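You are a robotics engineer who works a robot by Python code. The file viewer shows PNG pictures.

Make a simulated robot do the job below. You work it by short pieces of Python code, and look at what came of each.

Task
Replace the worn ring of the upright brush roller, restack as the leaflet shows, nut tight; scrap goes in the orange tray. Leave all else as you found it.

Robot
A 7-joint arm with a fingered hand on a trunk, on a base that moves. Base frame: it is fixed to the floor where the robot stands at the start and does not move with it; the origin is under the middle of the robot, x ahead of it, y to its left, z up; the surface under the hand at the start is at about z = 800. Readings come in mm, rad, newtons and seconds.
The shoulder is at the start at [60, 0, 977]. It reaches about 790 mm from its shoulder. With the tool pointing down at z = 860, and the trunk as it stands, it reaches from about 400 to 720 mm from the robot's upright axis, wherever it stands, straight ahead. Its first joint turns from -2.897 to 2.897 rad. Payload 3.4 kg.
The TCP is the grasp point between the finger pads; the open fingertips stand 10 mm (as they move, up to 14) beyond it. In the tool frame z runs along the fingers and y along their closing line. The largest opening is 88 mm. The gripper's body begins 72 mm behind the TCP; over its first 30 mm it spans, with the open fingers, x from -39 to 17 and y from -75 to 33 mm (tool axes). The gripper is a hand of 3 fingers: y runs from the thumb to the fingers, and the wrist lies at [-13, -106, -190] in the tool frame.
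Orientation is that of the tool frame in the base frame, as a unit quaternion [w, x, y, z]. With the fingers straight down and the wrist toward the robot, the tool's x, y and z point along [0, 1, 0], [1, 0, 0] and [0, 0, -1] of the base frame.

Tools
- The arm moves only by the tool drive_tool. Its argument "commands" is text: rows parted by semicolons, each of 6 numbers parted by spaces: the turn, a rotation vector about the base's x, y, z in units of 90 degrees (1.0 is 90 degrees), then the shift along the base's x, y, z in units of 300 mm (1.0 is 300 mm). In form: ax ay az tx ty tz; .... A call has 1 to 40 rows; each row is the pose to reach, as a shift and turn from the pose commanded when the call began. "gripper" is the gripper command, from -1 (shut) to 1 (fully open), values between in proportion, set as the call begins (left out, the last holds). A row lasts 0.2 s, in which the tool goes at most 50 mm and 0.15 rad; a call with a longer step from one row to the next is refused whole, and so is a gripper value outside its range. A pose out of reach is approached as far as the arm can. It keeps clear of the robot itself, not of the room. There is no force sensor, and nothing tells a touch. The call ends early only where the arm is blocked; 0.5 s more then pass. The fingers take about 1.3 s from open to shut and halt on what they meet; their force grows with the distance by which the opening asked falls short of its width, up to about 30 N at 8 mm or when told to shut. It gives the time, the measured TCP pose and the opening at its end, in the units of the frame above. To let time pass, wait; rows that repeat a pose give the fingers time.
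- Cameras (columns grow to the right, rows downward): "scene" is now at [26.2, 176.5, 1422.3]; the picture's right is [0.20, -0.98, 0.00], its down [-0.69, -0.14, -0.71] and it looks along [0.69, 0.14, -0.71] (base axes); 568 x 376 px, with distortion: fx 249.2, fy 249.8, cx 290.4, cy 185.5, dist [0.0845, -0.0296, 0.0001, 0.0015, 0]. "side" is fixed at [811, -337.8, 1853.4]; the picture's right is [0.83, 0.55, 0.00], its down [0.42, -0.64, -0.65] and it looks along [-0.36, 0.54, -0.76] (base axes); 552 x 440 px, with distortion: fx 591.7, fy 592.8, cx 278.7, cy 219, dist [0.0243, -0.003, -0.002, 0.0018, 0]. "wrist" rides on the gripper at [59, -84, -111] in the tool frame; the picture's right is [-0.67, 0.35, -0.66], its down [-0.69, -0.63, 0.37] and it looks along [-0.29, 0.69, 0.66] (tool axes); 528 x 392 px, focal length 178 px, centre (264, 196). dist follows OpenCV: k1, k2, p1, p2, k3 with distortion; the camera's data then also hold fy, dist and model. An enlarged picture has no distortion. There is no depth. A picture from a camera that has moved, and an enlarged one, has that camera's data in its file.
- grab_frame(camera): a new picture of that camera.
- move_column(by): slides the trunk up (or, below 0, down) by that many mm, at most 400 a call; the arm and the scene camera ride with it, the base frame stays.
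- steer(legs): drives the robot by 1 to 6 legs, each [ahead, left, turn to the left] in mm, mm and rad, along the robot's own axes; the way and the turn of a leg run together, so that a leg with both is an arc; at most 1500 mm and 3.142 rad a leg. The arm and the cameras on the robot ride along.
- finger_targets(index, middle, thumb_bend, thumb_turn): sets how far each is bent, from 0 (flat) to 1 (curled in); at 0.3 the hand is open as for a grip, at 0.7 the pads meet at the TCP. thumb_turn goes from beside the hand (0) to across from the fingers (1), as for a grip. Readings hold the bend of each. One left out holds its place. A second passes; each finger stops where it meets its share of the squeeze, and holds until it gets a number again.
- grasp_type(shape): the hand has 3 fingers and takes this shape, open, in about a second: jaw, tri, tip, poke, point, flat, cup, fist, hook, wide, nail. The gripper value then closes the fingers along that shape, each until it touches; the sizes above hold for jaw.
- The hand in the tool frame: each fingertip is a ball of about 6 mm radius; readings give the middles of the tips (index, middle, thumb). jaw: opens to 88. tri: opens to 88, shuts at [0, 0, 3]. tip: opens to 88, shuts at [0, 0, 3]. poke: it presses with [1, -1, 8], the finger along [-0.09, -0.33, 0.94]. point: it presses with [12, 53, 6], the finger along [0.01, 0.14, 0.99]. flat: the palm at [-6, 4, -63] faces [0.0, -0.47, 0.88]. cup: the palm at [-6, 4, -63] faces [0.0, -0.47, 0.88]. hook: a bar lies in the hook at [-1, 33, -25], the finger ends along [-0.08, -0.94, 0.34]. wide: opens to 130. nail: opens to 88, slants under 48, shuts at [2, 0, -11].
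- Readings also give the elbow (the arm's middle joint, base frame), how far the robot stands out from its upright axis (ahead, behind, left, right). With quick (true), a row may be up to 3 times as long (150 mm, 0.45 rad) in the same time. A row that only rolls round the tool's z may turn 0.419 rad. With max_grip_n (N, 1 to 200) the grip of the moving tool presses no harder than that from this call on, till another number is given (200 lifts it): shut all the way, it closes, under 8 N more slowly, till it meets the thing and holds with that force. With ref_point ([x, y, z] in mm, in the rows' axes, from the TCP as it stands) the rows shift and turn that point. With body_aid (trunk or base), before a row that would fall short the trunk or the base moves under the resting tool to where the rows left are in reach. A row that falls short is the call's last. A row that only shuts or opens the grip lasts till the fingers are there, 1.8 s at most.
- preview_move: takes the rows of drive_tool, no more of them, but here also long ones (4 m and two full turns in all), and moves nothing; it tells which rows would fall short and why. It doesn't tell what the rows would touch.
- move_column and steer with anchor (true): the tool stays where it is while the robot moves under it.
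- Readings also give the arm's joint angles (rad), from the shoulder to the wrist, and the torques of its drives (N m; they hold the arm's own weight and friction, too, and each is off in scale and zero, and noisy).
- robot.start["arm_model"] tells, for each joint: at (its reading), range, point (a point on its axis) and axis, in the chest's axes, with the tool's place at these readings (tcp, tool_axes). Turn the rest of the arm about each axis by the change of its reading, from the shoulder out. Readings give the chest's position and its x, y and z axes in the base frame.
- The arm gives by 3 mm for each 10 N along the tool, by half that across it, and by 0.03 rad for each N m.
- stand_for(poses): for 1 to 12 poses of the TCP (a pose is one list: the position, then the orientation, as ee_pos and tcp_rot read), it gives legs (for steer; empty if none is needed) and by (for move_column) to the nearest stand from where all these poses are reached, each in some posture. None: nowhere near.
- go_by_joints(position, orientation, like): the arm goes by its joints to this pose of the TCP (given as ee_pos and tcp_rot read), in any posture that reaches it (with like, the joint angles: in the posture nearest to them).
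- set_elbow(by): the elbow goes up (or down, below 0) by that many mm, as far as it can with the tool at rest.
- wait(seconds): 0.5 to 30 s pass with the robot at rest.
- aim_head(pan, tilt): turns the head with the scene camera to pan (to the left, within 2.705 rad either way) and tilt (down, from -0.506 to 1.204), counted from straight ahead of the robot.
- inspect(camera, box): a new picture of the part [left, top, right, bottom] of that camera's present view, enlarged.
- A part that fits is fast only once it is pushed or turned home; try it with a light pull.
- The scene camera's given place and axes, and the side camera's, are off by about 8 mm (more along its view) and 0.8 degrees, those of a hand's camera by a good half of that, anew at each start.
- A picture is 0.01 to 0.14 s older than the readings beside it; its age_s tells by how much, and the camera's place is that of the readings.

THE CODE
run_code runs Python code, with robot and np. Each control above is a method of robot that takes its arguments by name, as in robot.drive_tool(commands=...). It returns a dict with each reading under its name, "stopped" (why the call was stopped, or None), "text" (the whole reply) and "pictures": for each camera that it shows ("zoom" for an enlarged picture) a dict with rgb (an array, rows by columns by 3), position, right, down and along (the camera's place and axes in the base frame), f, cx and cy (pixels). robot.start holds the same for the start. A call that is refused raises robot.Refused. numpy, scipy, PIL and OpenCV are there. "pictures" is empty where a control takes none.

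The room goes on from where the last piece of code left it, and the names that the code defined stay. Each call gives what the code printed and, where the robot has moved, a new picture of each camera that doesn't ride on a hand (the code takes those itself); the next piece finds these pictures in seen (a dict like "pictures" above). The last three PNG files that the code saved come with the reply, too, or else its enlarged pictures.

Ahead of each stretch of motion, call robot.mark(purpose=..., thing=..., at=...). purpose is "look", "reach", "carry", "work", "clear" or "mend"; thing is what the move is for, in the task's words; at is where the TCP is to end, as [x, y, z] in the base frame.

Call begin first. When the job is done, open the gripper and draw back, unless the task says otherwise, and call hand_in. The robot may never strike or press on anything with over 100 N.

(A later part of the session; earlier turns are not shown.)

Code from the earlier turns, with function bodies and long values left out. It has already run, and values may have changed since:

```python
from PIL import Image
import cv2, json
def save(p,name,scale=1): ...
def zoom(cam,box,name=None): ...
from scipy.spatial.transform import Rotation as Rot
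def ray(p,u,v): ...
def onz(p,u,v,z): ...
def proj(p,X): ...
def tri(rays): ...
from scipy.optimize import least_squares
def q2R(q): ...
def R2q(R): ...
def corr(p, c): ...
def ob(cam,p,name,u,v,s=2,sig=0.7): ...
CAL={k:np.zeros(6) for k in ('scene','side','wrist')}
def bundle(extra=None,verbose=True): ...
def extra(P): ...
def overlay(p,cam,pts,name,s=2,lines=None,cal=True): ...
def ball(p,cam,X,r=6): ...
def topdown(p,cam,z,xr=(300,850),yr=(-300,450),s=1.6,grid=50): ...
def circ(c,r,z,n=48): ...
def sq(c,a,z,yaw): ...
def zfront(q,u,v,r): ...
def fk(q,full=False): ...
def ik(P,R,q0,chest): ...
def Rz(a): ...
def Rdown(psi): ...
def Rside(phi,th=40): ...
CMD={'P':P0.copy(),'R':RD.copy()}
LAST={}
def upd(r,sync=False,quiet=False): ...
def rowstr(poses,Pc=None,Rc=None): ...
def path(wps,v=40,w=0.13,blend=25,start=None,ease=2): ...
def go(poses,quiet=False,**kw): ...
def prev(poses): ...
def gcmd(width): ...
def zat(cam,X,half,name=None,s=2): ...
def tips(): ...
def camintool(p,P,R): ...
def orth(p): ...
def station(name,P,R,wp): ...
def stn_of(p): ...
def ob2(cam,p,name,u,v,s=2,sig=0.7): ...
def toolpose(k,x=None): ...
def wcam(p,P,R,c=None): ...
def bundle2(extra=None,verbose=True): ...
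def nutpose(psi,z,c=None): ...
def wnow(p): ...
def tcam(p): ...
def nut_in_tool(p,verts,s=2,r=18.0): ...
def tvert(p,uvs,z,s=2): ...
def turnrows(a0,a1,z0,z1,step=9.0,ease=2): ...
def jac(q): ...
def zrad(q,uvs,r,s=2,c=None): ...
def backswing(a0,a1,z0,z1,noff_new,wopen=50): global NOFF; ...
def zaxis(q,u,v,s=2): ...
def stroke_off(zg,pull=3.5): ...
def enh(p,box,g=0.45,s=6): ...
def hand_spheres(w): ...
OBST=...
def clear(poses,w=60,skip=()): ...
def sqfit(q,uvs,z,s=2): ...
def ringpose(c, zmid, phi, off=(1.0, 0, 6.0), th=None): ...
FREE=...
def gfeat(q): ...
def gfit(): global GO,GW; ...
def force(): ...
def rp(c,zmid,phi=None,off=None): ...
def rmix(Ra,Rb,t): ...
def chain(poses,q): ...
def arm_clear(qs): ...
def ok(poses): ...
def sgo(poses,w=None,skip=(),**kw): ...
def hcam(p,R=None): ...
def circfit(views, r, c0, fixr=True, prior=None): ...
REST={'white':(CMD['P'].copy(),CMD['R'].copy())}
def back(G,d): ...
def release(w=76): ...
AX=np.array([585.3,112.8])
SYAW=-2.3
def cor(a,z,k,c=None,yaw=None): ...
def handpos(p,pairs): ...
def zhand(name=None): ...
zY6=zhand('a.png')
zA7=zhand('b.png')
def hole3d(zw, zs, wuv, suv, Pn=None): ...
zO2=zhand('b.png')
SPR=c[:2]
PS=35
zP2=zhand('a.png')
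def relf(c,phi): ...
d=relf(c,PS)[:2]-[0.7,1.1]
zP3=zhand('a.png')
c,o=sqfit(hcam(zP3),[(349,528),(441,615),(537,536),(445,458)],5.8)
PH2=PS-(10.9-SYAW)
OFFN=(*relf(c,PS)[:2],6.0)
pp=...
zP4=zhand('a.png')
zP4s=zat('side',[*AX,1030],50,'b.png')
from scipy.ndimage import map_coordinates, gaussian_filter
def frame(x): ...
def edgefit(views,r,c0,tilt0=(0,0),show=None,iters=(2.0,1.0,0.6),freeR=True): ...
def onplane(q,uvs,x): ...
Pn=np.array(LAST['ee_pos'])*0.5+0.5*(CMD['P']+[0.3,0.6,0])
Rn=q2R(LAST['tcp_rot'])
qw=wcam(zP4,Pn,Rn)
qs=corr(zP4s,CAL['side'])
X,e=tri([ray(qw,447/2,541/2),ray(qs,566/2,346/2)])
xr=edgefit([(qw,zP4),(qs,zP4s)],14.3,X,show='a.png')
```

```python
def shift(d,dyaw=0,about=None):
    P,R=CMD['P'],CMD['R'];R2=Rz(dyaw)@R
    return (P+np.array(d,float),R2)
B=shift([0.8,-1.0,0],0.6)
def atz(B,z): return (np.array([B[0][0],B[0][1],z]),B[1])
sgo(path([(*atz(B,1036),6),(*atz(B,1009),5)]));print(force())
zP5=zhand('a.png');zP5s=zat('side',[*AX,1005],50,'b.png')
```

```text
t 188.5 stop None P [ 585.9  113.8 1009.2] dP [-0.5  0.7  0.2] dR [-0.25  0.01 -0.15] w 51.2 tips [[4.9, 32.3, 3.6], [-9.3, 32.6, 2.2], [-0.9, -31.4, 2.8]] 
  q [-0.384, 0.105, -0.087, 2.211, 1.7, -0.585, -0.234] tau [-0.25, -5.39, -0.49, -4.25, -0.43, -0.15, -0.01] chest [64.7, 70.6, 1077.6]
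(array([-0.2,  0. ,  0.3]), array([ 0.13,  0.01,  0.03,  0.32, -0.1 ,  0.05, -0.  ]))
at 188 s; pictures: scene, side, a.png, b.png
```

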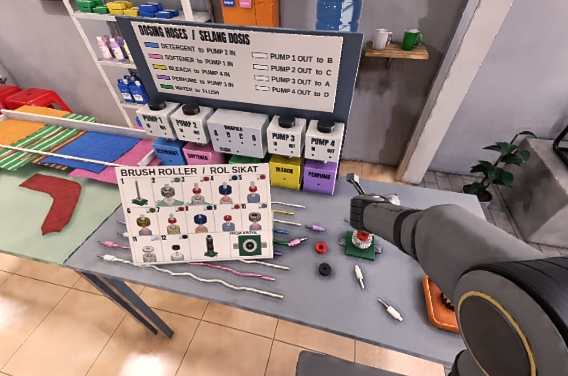

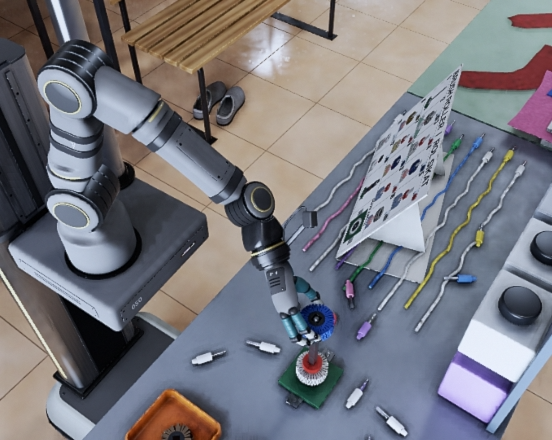

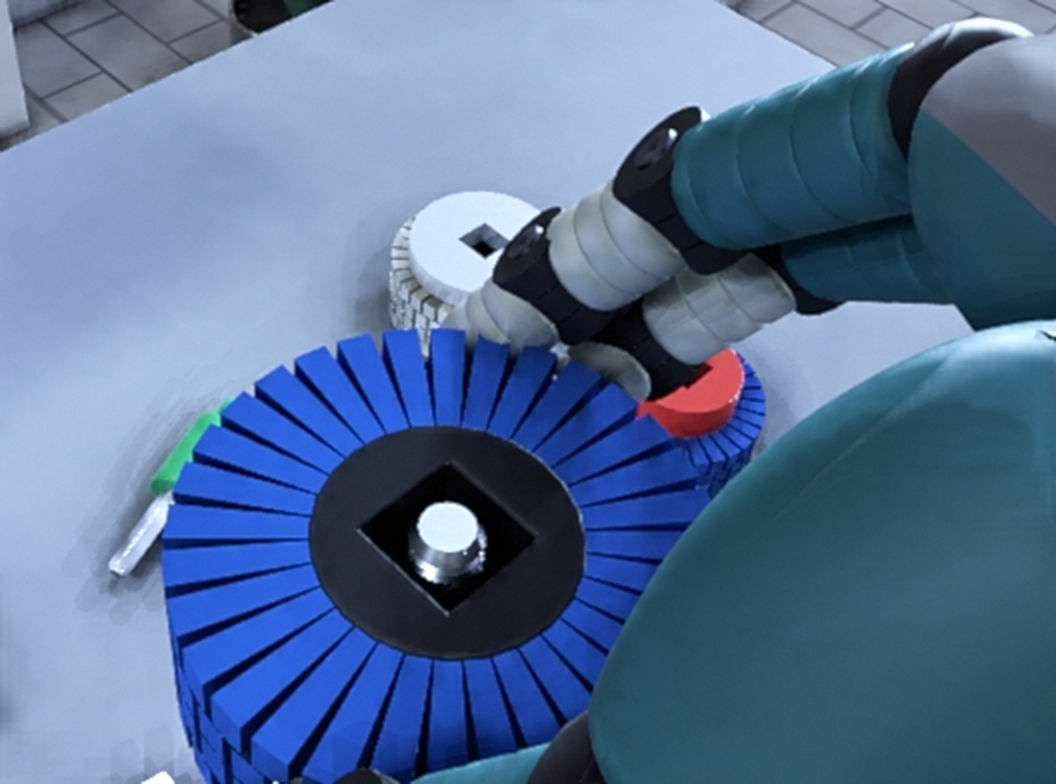

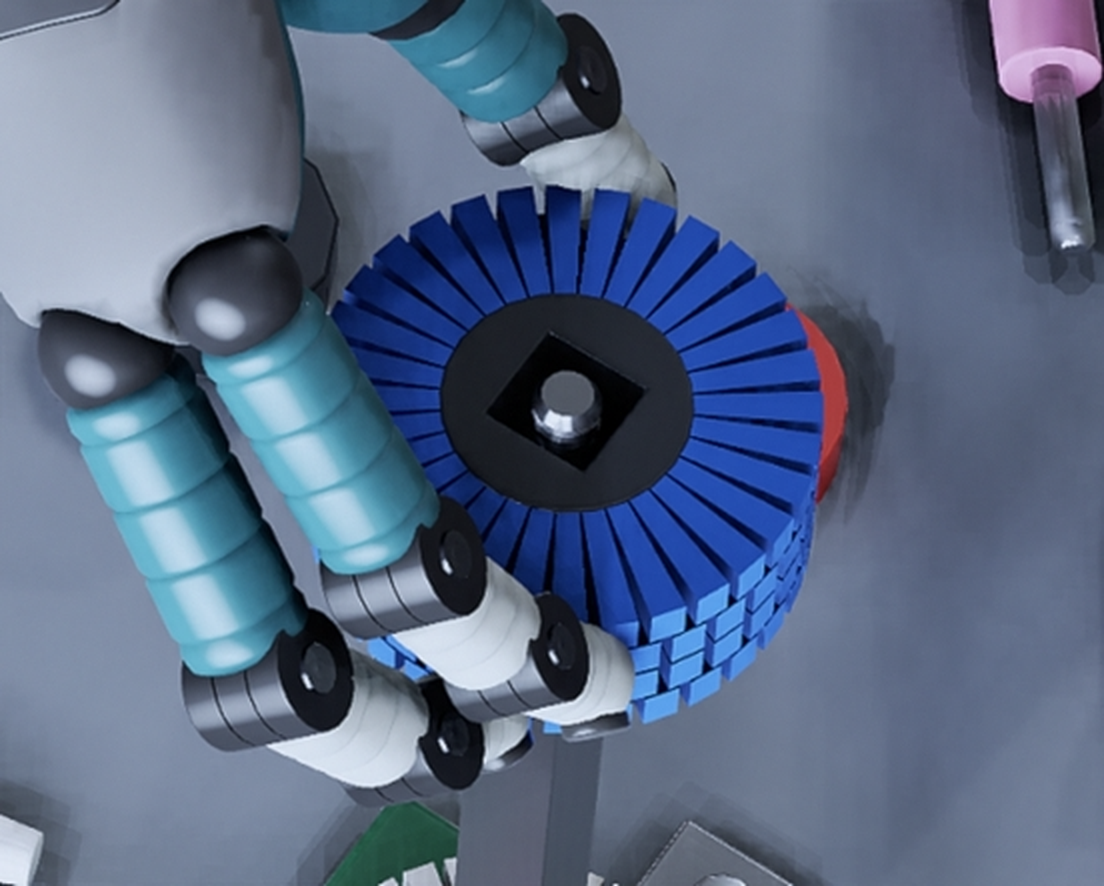

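```python
sgo(path([(*atz(B,893),16),(*atz(B,883.0),5)]));print(force())
zP6=zhand('a.png');zP6s=zat('side',[*AX,885],50,'b.png')
print('spB rel',sqfit(hcam(zY6,REST['yellow'][1]),[(388,488),(506,557),(576,463),(463,402)],18),REST['yellow'][0])
print('spA in hand',sqfit(hcam(zA7,Rside(10)),[(314,573),(416,639),(485,551),(388,492)],-0.3))
```

```text
t 191.1 stop None P [586.1 112.8 883.3] dP [-0.3 -0.3  0.3] dR [-0.25  0.01 -0.15] w 49.6 tips [[4.9, 32.3, 3.6], [-9.3, 32.6, 2.2], [0.0, -32.0, 2.1]] 
  q [-0.375, 0.497, -0.08, 2.222, 1.133, -0.63, 0.476] tau [-0.15, -7.27, -0.84, -2.94, -0.24, -0.59, -0.01] chest [64.9, 70.7, 1077.6]
(array([ 0.6,  0.4, -0.2]), array([ 0.23,  0.21, -0.03,  0.41, -0.04, -0.11, -0.  ]))
spB rel (array([-4.12, -1.2 , 18.  ]), [(13.24, -2.6), (13.37, -2.2), (13.2, -2.4), (13.32, -2.4)]) [574.31063457 -85.12155372 817.5       ]
spA in hand (array([ 3.17,  0.71, -0.3 ]), [(13.2, -3.4), (13.2, -2.9), (13.01, -3.6), (13.25, -3.7)])
at 191 s; pictures: scene, side, a.png, b.png
```

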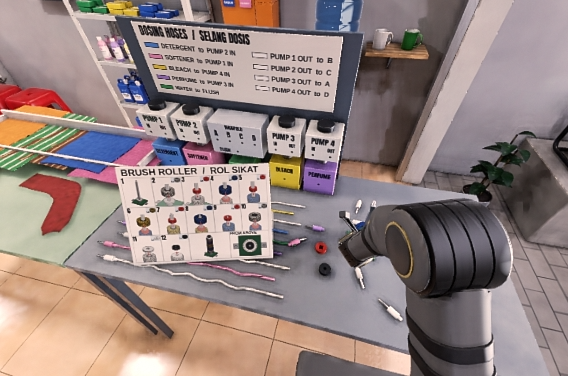

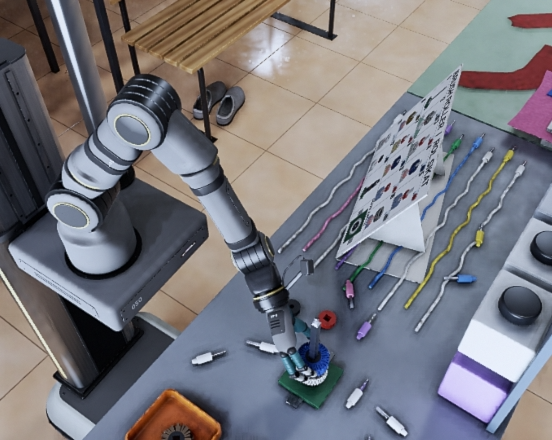

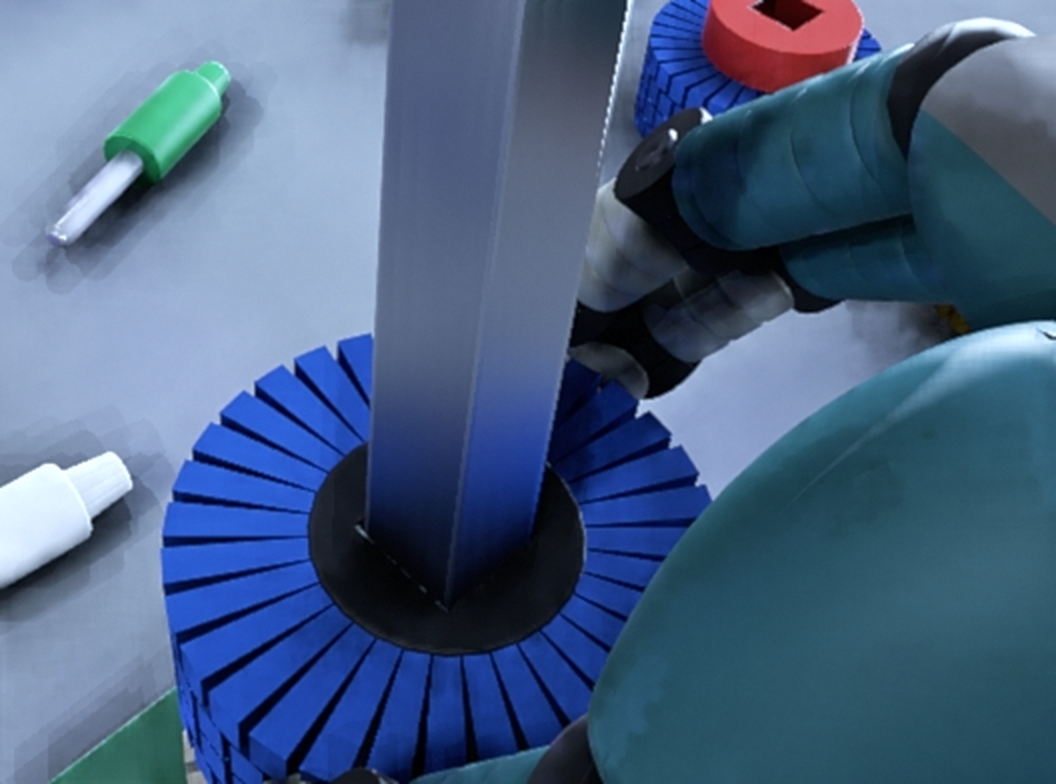

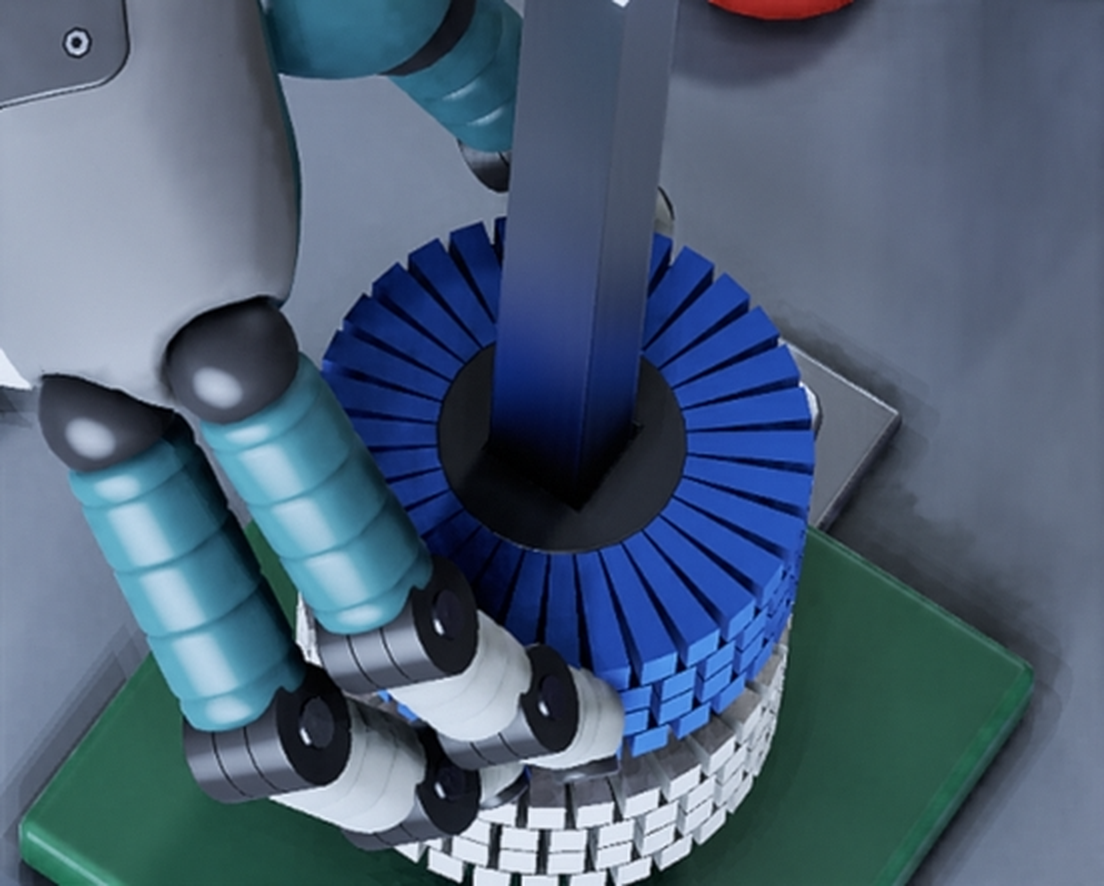

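```python
robot.mark(purpose='clear',thing='new blue ring',at=list(back((CMD['P'],CMD['R']),85)[0]))
release(74)
OBST['roller']=('cyl',585.3,112.8,29,890);OBST.pop('sp',None)
SOFF=(2.5,1.0,6.0)
SPB=np.array([570.4,-86.2])
G=rp(SPB,829.5,off=SOFF)
cur=(CMD['P'],CMD['R'])
pp=path([(*back(cur,25),20),back(cur,85),([538,10,925],G[1]),(G[0]+[-8,-2,45],G[1])],v=40)
clear(pp,74);assert ok(pp)
robot.mark(purpose='reach',thing='spacer on the yellow ring',at=list(G[0]))
go(pp)
upd(robot.grasp_type(shape='tip'))
FREE.append((LAST['joint angles'],LAST['joint torques']));print(gfit())
zQ1=zat('wrist',[*SPB,835],45,'a.png');zQ1s=zat('side',[*AX,885],50,'b.png')
```

```text
clear {'roller': (6.8, 0, 2), 'stud': (21.5, 0, 7), 'yellow': (34.7, 9, 1), 'tf': (57.9, 9, 2), 'tl': (57.8, 9, 2)}
t 194.9 stop None P [557.3 -88.9 881.8] dP [-2.8  0.7  1.3] dR [-0.02 -0.04  0.13] w 74.2 tips [[4.4, 42.9, 3.6], [-9.1, 42.1, 2.7], [0.2, -43.6, 1.8]] 
  q [0.033, 0.483, -0.236, 2.293, 0.564, -0.531, 0.819] tau [-0.03, -6.83, -1.11, -3.01, -0.12, -0.65, -0.05] chest [64.9, 71.1, 1076.5]
t 195.8 stop None P [557.1 -89.3 881.9] dP [-3.   0.3  1.4] dR [-0.1   0.06 -0.02] w 82.1 tips [[1.7, 49.2, 1.4], [-7.0, -3.5, -36.8], [-0.6, -49.6, 1.0]] 
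  q [0.033, 0.483, -0.237, 2.293, 0.564, -0.531, 0.819] tau [-0.26, -7.17, -1.02, -2.85, -0.03, -0.59, -0.04] chest [64.9, 71.0, 1076.5]
[0.17 0.2  0.14 0.18 0.06 0.06 0.02]
at 196 s; pictures: scene, side, a.png, b.png
```

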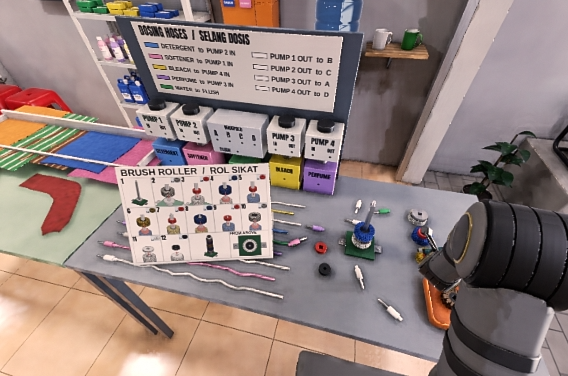

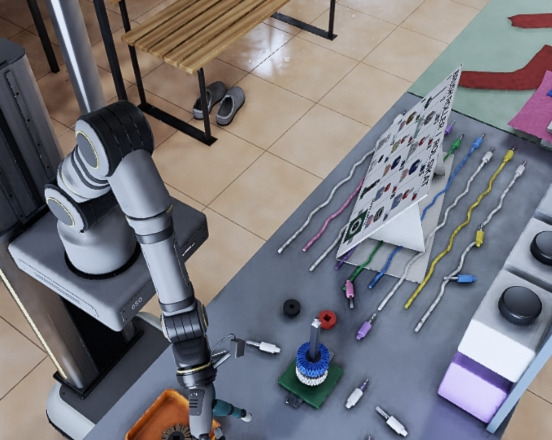

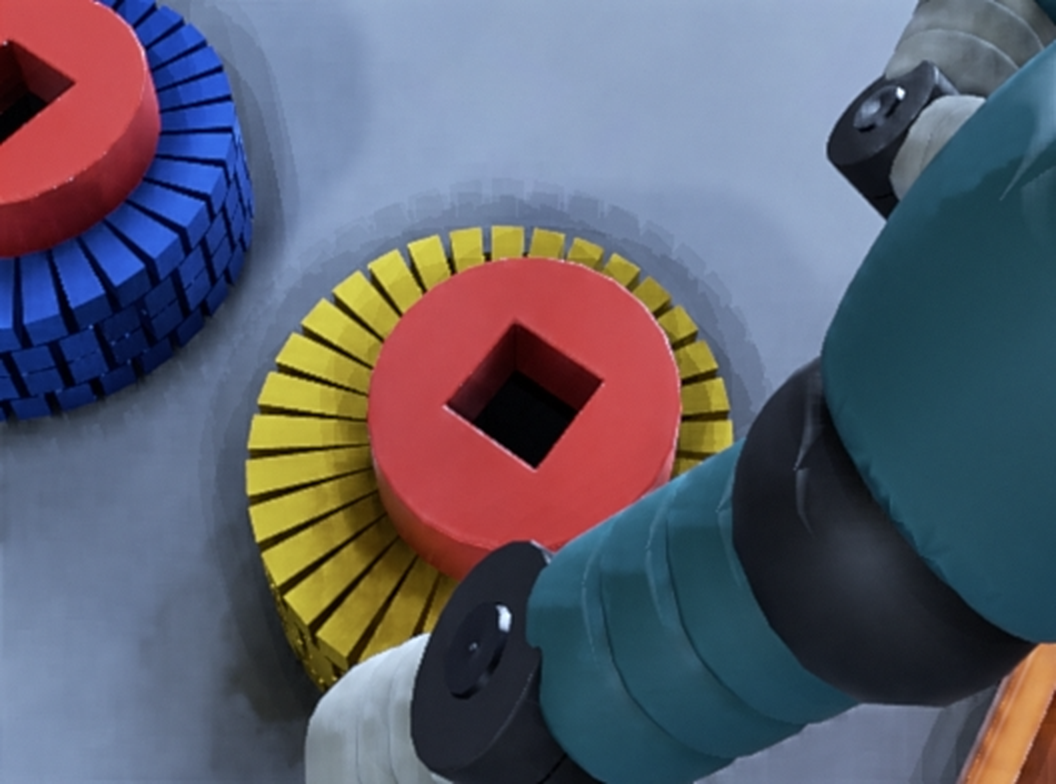

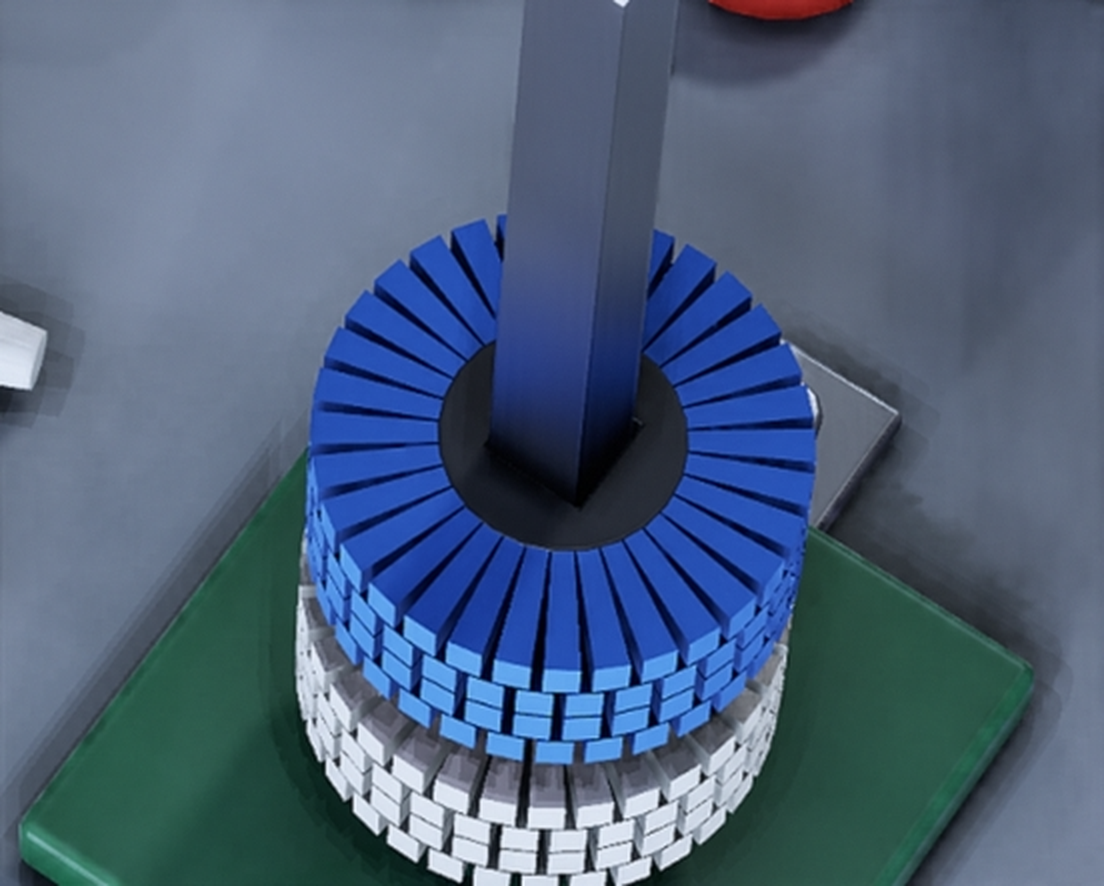

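```python
def flatfit(p,R,r,c0,zfix=None,show=None,arc=None):
    """level circle seen by the wrist camera; hand-centred base axes. r fixed (z free) or z fixed (r free)"""
    q=hcam(p,R);x=np.array([*c0,r],float);im=gaussian_filter(np.asarray(p['rgb']).astype(float),(0.7,0.7,0))
    if zfix is not None: x[2]=zfix
    for span in (2.0,1.0,0.5):
        L=[]
        for a in np.linspace(0,2*np.pi,160,endpoint=False):
            rs=x[3]+np.linspace(-span,span,41);X=x[:3]+np.outer(rs,[np.cos(a),np.sin(a),0]);uv=proj(q,X)
            if uv.min()<2 or uv[:,0].max()>im.shape[1]-2 or uv[:,1].max()>im.shape[0]-2: continue
            v=np.stack([map_coordinates(im[...,k],[uv[:,1]-.5,uv[:,0]-.5],order=1) for k in range(3)],1)
            g=np.linalg.norm(v[2:]-v[:-2],axis=1)/(2*span/20);i=g.argmax()
            if g[i]>12 and 0<i<len(g)-1: L.append(uv[i+1])
        D=np.array([ray(q,u,v)[1] for u,v in L]);o=q['position']
        def res(x):
            X=o+D*((x[2]-o[2])/D[:,2])[:,None]
            return np.concatenate([np.linalg.norm(X-x[:3],axis=1)-x[3],[(x[3]-r)*3]*20 if zfix is None else [(x[2]-zfix)*0.3]*20])
        s=least_squares(res,x,loss='cauchy',f_scale=0.15);x=s.x
    print('circle',x.round(2),'inl',(np.abs(s.fun[:-20])<0.2).sum(),len(L))
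    if show:
        I=cv2.resize(np.ascontiguousarray(p['rgb']).astype(np.uint8),None,fx=2,fy=2,interpolation=cv2.INTER_CUBIC)
        uv=proj(q,circ(x[:2],x[3],x[2],90))*2;cv2.polylines(I,[np.round((uv-.5)*16).astype(np.int32)],True,(0,255,0),1,cv2.LINE_AA,4)
        for u,v in L: cv2.circle(I,(int(u*2),int(v*2)),1,(255,0,255),-1)
        Image.fromarray(I).save(show)
    return x
xa=flatfit(zA7,Rside(10),18,[3.2,0.7,-0.3],zfix=-0.33)
RSP=xa[3]
c,o=sqfit(hcam(zQ1),[(442,406),(535,469),(605,381),(517,319)],835.5-881.3);print(c,o)
xb=flatfit(zQ1,Rside(10),RSP,c,show='a.png');print(xb[:3]+CMD['P'])
xy=flatfit(zY6,Rside(10),RSP,[-4.1,-1.2,18]);print(xy[:3]+REST['yellow'][0])
```

```text
circle [ 3.09  0.74 -0.33 17.93] inl 100 136
[ 12.52   2.53 -45.8 ] [(13.13, -1.7), (13.1, -4.1), (13.2, -4.3), (13.7, -3.8)]
circle [ 12.09   3.02 -44.86  17.93] inl 108 140
[572.20263355 -86.60045343 835.64010426]
circle [-4.45 -1.   18.28 17.93] inl 112 141
[569.85952865 -86.12048602 835.77970898]
at 196 s; pictures: a.png
```

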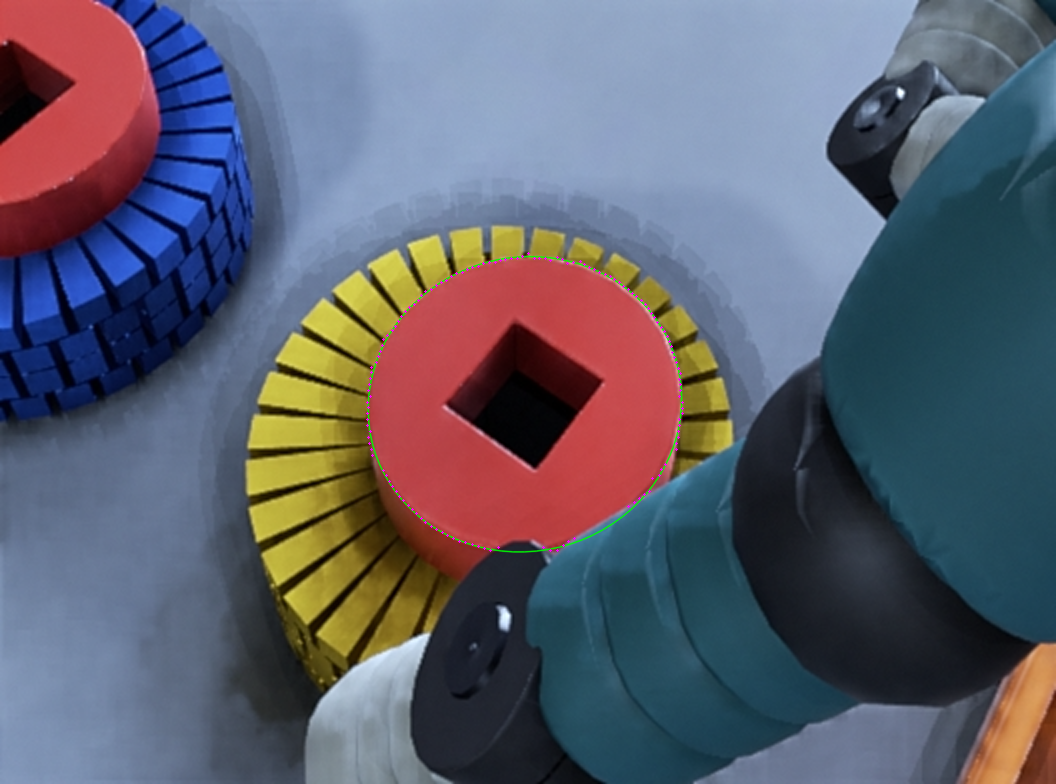

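```python
WANT=np.array([2.6,1.0,-0.2])   # spacer top centre from the TCP: ahead, left, up
def sp_pose(top,phi=10): return (np.array(top,float)-Rz(phi)@WANT,Rside(phi))
G=sp_pose([571,-86.4,835.7])
sgo(path([(G[0]+[0,0,14],G[1],16),(*G,7)]),gripper=gcmd(49))
zQ2=zhand();x=flatfit(zQ2,None,RSP,Rz(10)@WANT,show='a.png');print(relf(x[:3],10)-WANT)
```

```text
t 197.5 stop None P [568.6 -88.3 835.8] dP [-0.  -0.5 -0.1] dR [-0.07 -0.19 -0.01] w 47.8 tips [[-0.4, 30.2, 3.2], [-7.2, -3.2, -38.7], [0.1, -31.0, 2.1]] 
  q [0.044, 0.674, -0.211, 2.204, 0.513, -0.611, 0.927] tau [-0.64, -7.73, -1.04, -2.54, 0.09, -0.63, -0.05] chest [65.0, 71.0, 1076.7]
circle [ 2.03  1.78 -0.38 17.93] inl 108 151
[-0.29  0.4  -0.18]
at 198 s; pictures: scene, side, a.png
```

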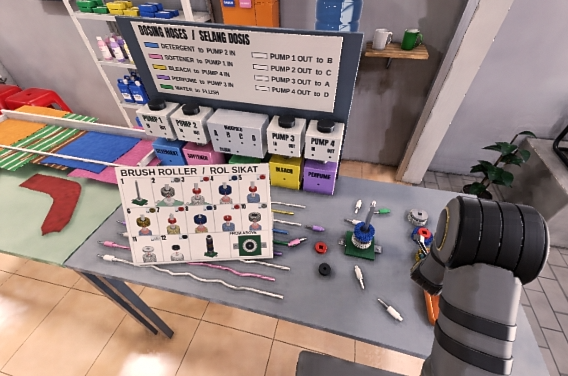

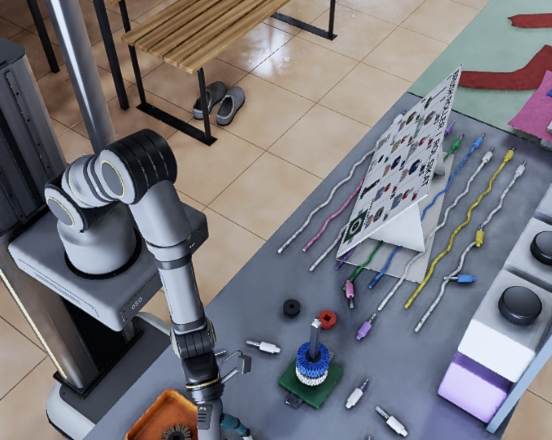

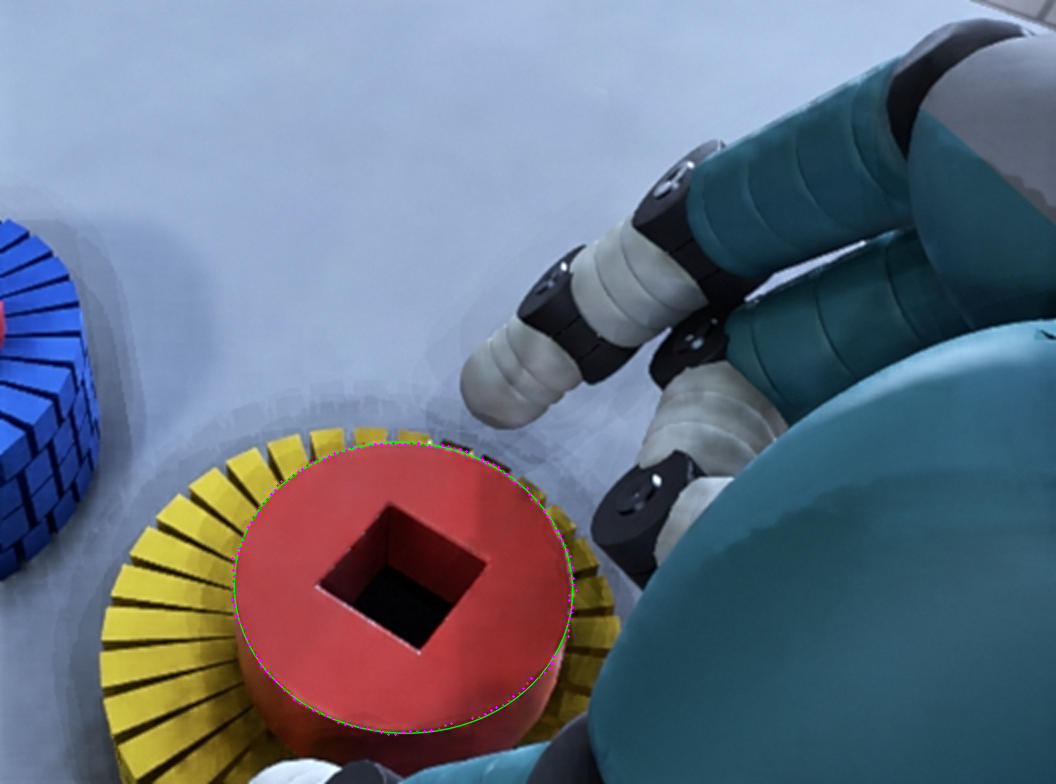

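```python
go([(CMD['P'],CMD['R'])],gripper=-1,max_grip_n=9);print(force())
zQ3=zhand();x=flatfit(zQ3,None,RSP,Rz(10)@WANT,show='a.png');print(relf(x[:3],10))
```

```text
t 199.1 stop None P [568.8 -87.3 835.9] dP [ 0.2  0.5 -0. ] dR [-0.1   0.06 -0.02] w 31.5 tips [[-0.2, 20.1, 3.1], [-6.7, -2.7, -45.0], [0.3, -23.1, 2.7]] 
  q [0.042, 0.674, -0.211, 2.204, 0.515, -0.611, 0.925] tau [-0.26, -8.0, -1.26, -2.63, 0.02, -0.6, -0.05] chest [65.0, 71.0, 1076.7]
(array([ 0.3,  0.1, -0.2]), array([ 0.09,  0.03,  0.02,  0.06,  0.1 , -0.07, -0.03]))
circle [ 2.36  0.45  0.15 17.93] inl 92 134
[2.41 0.03 0.15]
at 199 s; pictures: scene, side, a.png
```

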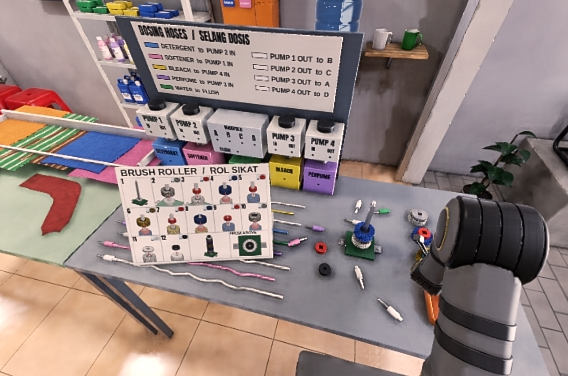

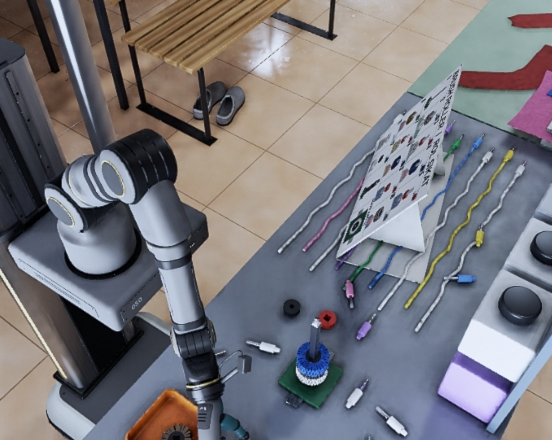

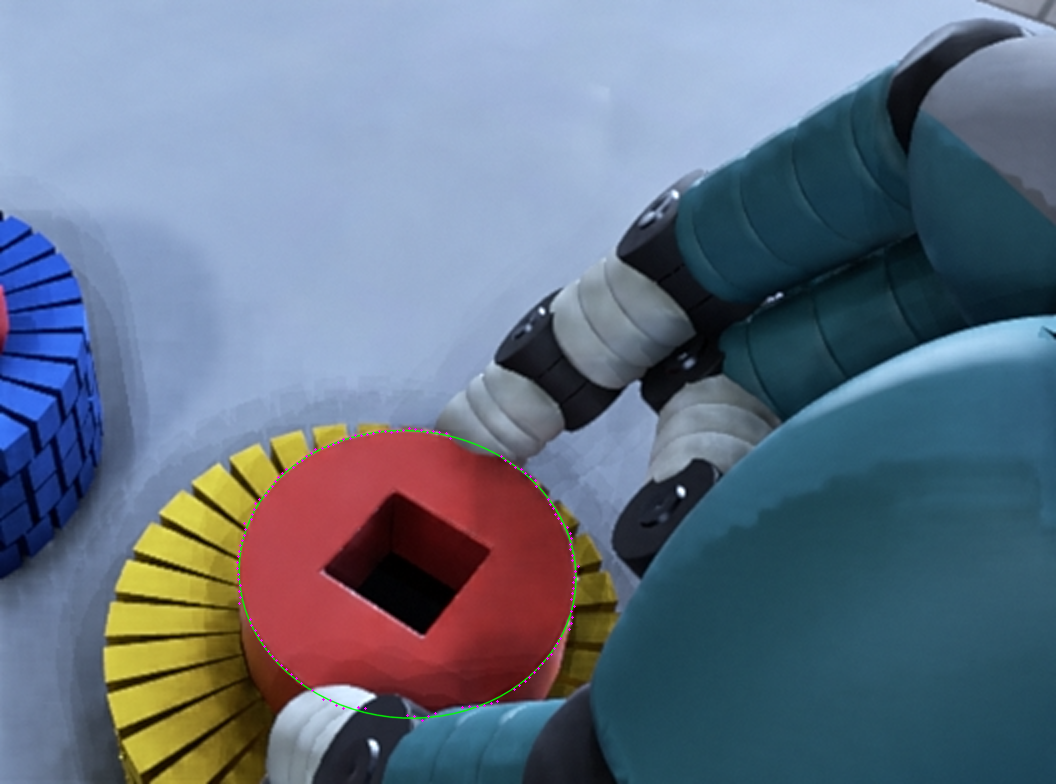

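```python
c,o=sqfit(hcam(zQ3),[(319,572),(423,638),(492,550),(395,490)],0);print(o)
ph=10+SYAW-np.mean([a for _,a in o]);INH=relf(x[:3],10)
def over(z,ph,inh): return (np.array([*AX,z])-Rz(ph)@inh,Rside(ph))
robot.mark(purpose='carry',thing='spacer',at=list(over(902,ph,INH)[0]))
pp=path([(CMD['P']+[0,0,35],CMD['R'],18),(np.array([580,10,1052.]),Rside(ph)),over(1052,ph,INH),(*over(1036,ph,INH),10)],v=42)
sgo(pp,32)
def measure(r,inh,dz=0,show='a.png'):
    zw=zhand();zs=zat('side',CMD['P']+[0,0,dz-8],45)
    Pn=np.array(LAST['ee_pos'])*0.5+0.5*(CMD['P']+[0.3,0.6,0]);Rn=q2R(LAST['tcp_rot'])
    qw=wcam(zw,Pn,Rn);qs=corr(zs,CAL['side'])
    x=edgefit([(qw,zw),(qs,zs)],r,Pn+Rz(ph)@inh,show=show)
    save(zw,'b.png',2);save(zs,'c.png',2)
    return x,qw,qs,zw,zs
xr,qw,qs,zw,zs=measure(17.93,INH)
```

```text
[(13.32, -2.9), (13.23, -3.0), (13.05, -4.2), (13.51, -4.2)]
clear {'table': (26.8, 0, 1), 'stud': (10.8, 12, 1), 'blue': (44.7, 0, 0), 'yellow': (-7.0, 0, 1), 'tf': (33.7, 0, 6), 'tl': (38.1, 0, 10), 'tr': (53.4, 0, 6)}
t 202.2 stop None P [ 582.9  111.8 1036.7] dP [-0.  -0.5  0.9] dR [-0.26 -0.1  -0.14] w 30.9 tips [[-0.2, 20.1, 3.1], [-7.3, -1.4, -49.1], [0.0, -22.5, 2.1]] 
  q [-0.555, 0.106, -0.188, 2.11, 1.939, -0.801, -0.312] tau [-0.33, -5.61, -0.45, -4.23, -0.51, -0.07, 0.0] chest [64.7, 71.4, 1076.7]
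centre [ 585.69  112.8  1036.65] lean (deg toward +x,+y) [-0.3  0.8] r 17.79 inl 155 216
at 202 s; pictures: scene, side, a.png, b.png, c.png
```

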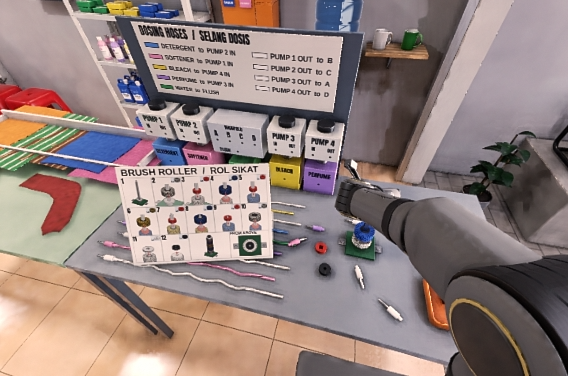

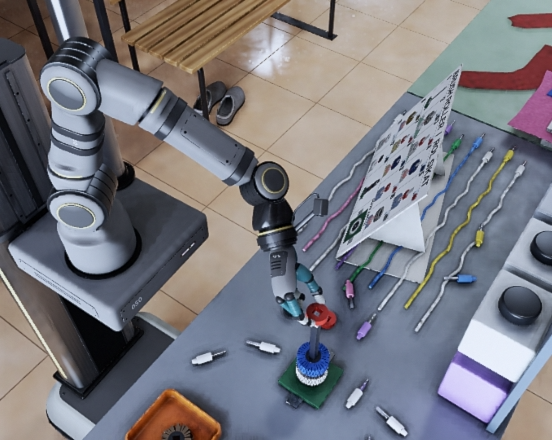

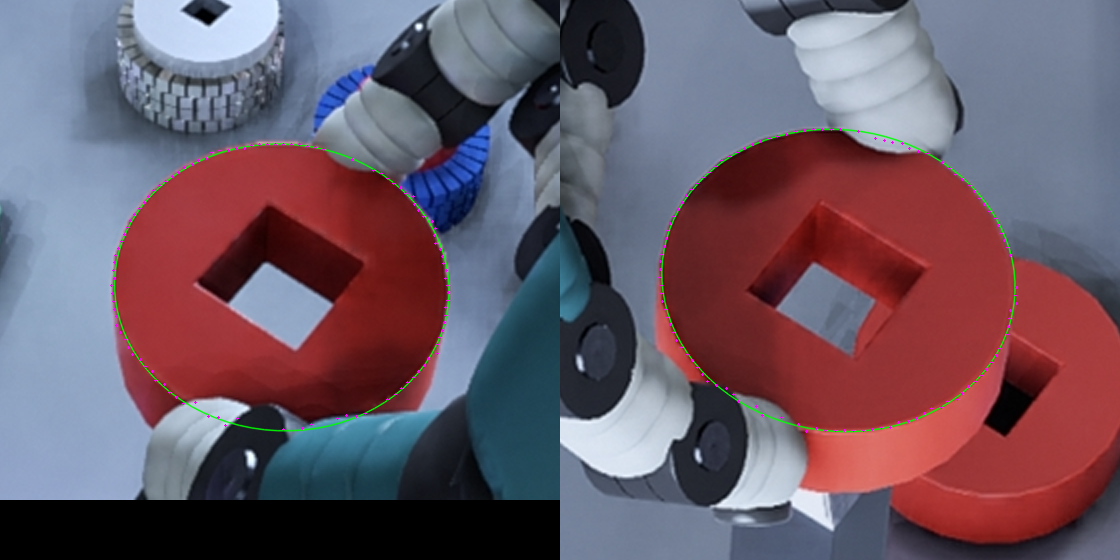

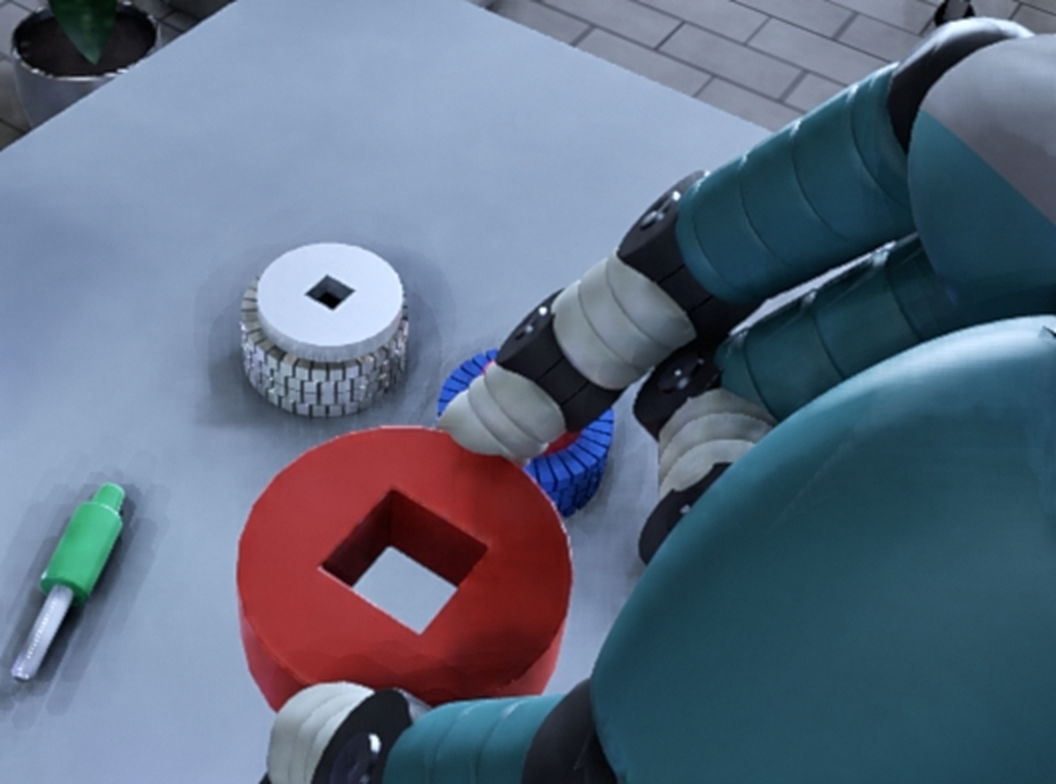

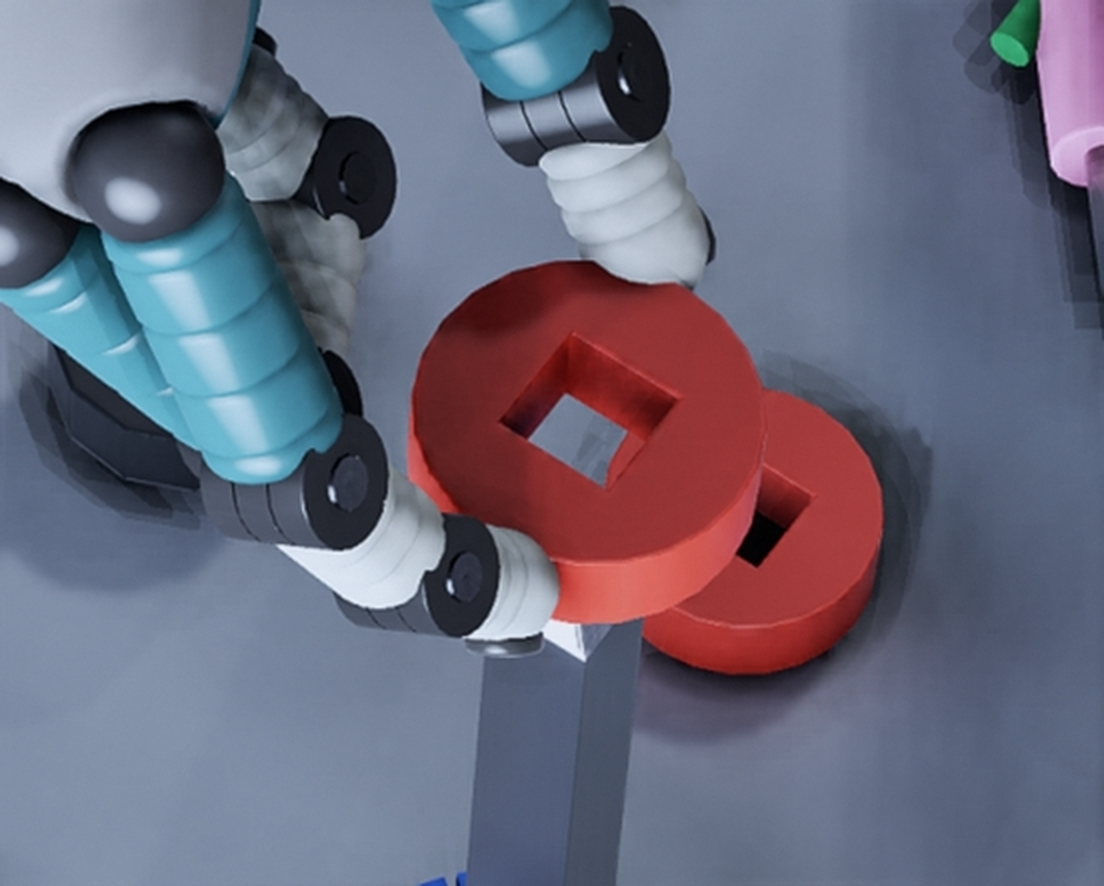

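```python
a1=onplane(qw,[(318,569),(421,635),(489,547),(393,488)],xr);a2=onplane(qs,[(682,399),(573,332),(498,421),(607,491)],xr);print(a1,a2)
def thread(xr,yaw,top_seat,thick,axis=None):
    n=frame(xr)[:,2];bot=xr[:3]-thick*n;mid=(bot+xr[:3])/2;ax=AX if axis is None else axis
    B=shift([*(ax-(0.7*bot+0.3*xr[:3])[:2]),0],SYAW-yaw if abs(SYAW-yaw)>0.4 else 0);dz=CMD['P'][2]-xr[2]
    z1=993+thick+dz
    sgo(path([(*atz(B,CMD['P'][2]-5),6),(*atz(B,z1),5)]));F=force()[0];print(F)
    return B,dz,F
B,dz,F=thread(xr,(a1[2]+a2[2])/2,902,12)
zq=zhand('a.png')
x=flatfit(zq,None,RSP,Rz(ph)@INH)
assert F[2]<2.5 and abs(x[2])<1.6
sgo(path([(*atz(B,911+dz),16),(*atz(B,901.9+dz),5)]));print(force())
zq=zhand('b.png');zs=zat('side',[*AX,900],45,'c.png')
```

```text
(array([ 585.88,  112.83, 1036.65]), array([-2. , -1.6, -2.8, -3.2]), -2.4) (array([ 585.72,  112.69, 1036.65]), array([-3.3, -3.9, -4.2, -3.4]), -3.7)
t 204.4 stop None P [ 582.9  111.6 1003.8] dP [ 0.4 -0.8 -0.4] dR [-0.18  0.01 -0.12] w 30.9 tips [[-0.2, 20.1, 3.1], [-7.3, -1.4, -49.1], [1.9, -21.9, 1.9]] 
  q [-0.555, 0.176, -0.192, 2.149, 1.84, -0.747, -0.176] tau [-0.29, -5.5, -0.75, -4.39, -0.52, -0.09, -0.01] chest [64.6, 71.4, 1076.7]
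[-1.7  0.   0.8]
circle [ 2.95  0.06 -0.36 17.93] inl 103 137
t 206.7 stop None P [583.4 112.6 900.7] dP [ 0.9  0.2 -0.4] dR [-0.29  0.   -0.16] w 30.9 tips [[-0.2, 20.1, 3.1], [-7.3, -1.4, -49.1], [0.1, -22.3, 1.2]] 
  q [-0.567, 0.483, -0.206, 2.164, 1.527, -0.674, 0.302] tau [-0.88, -6.89, -0.58, -3.75, -0.33, -0.27, -0.04] chest [64.6, 71.4, 1076.7]
(array([-0.6, -1. ,  0.6]), array([-0.53,  0.4 ,  0.56, -0.4 , -0.06,  0.16, -0.02]))
at 207 s; pictures: scene, side, a.png, b.png, c.png
```

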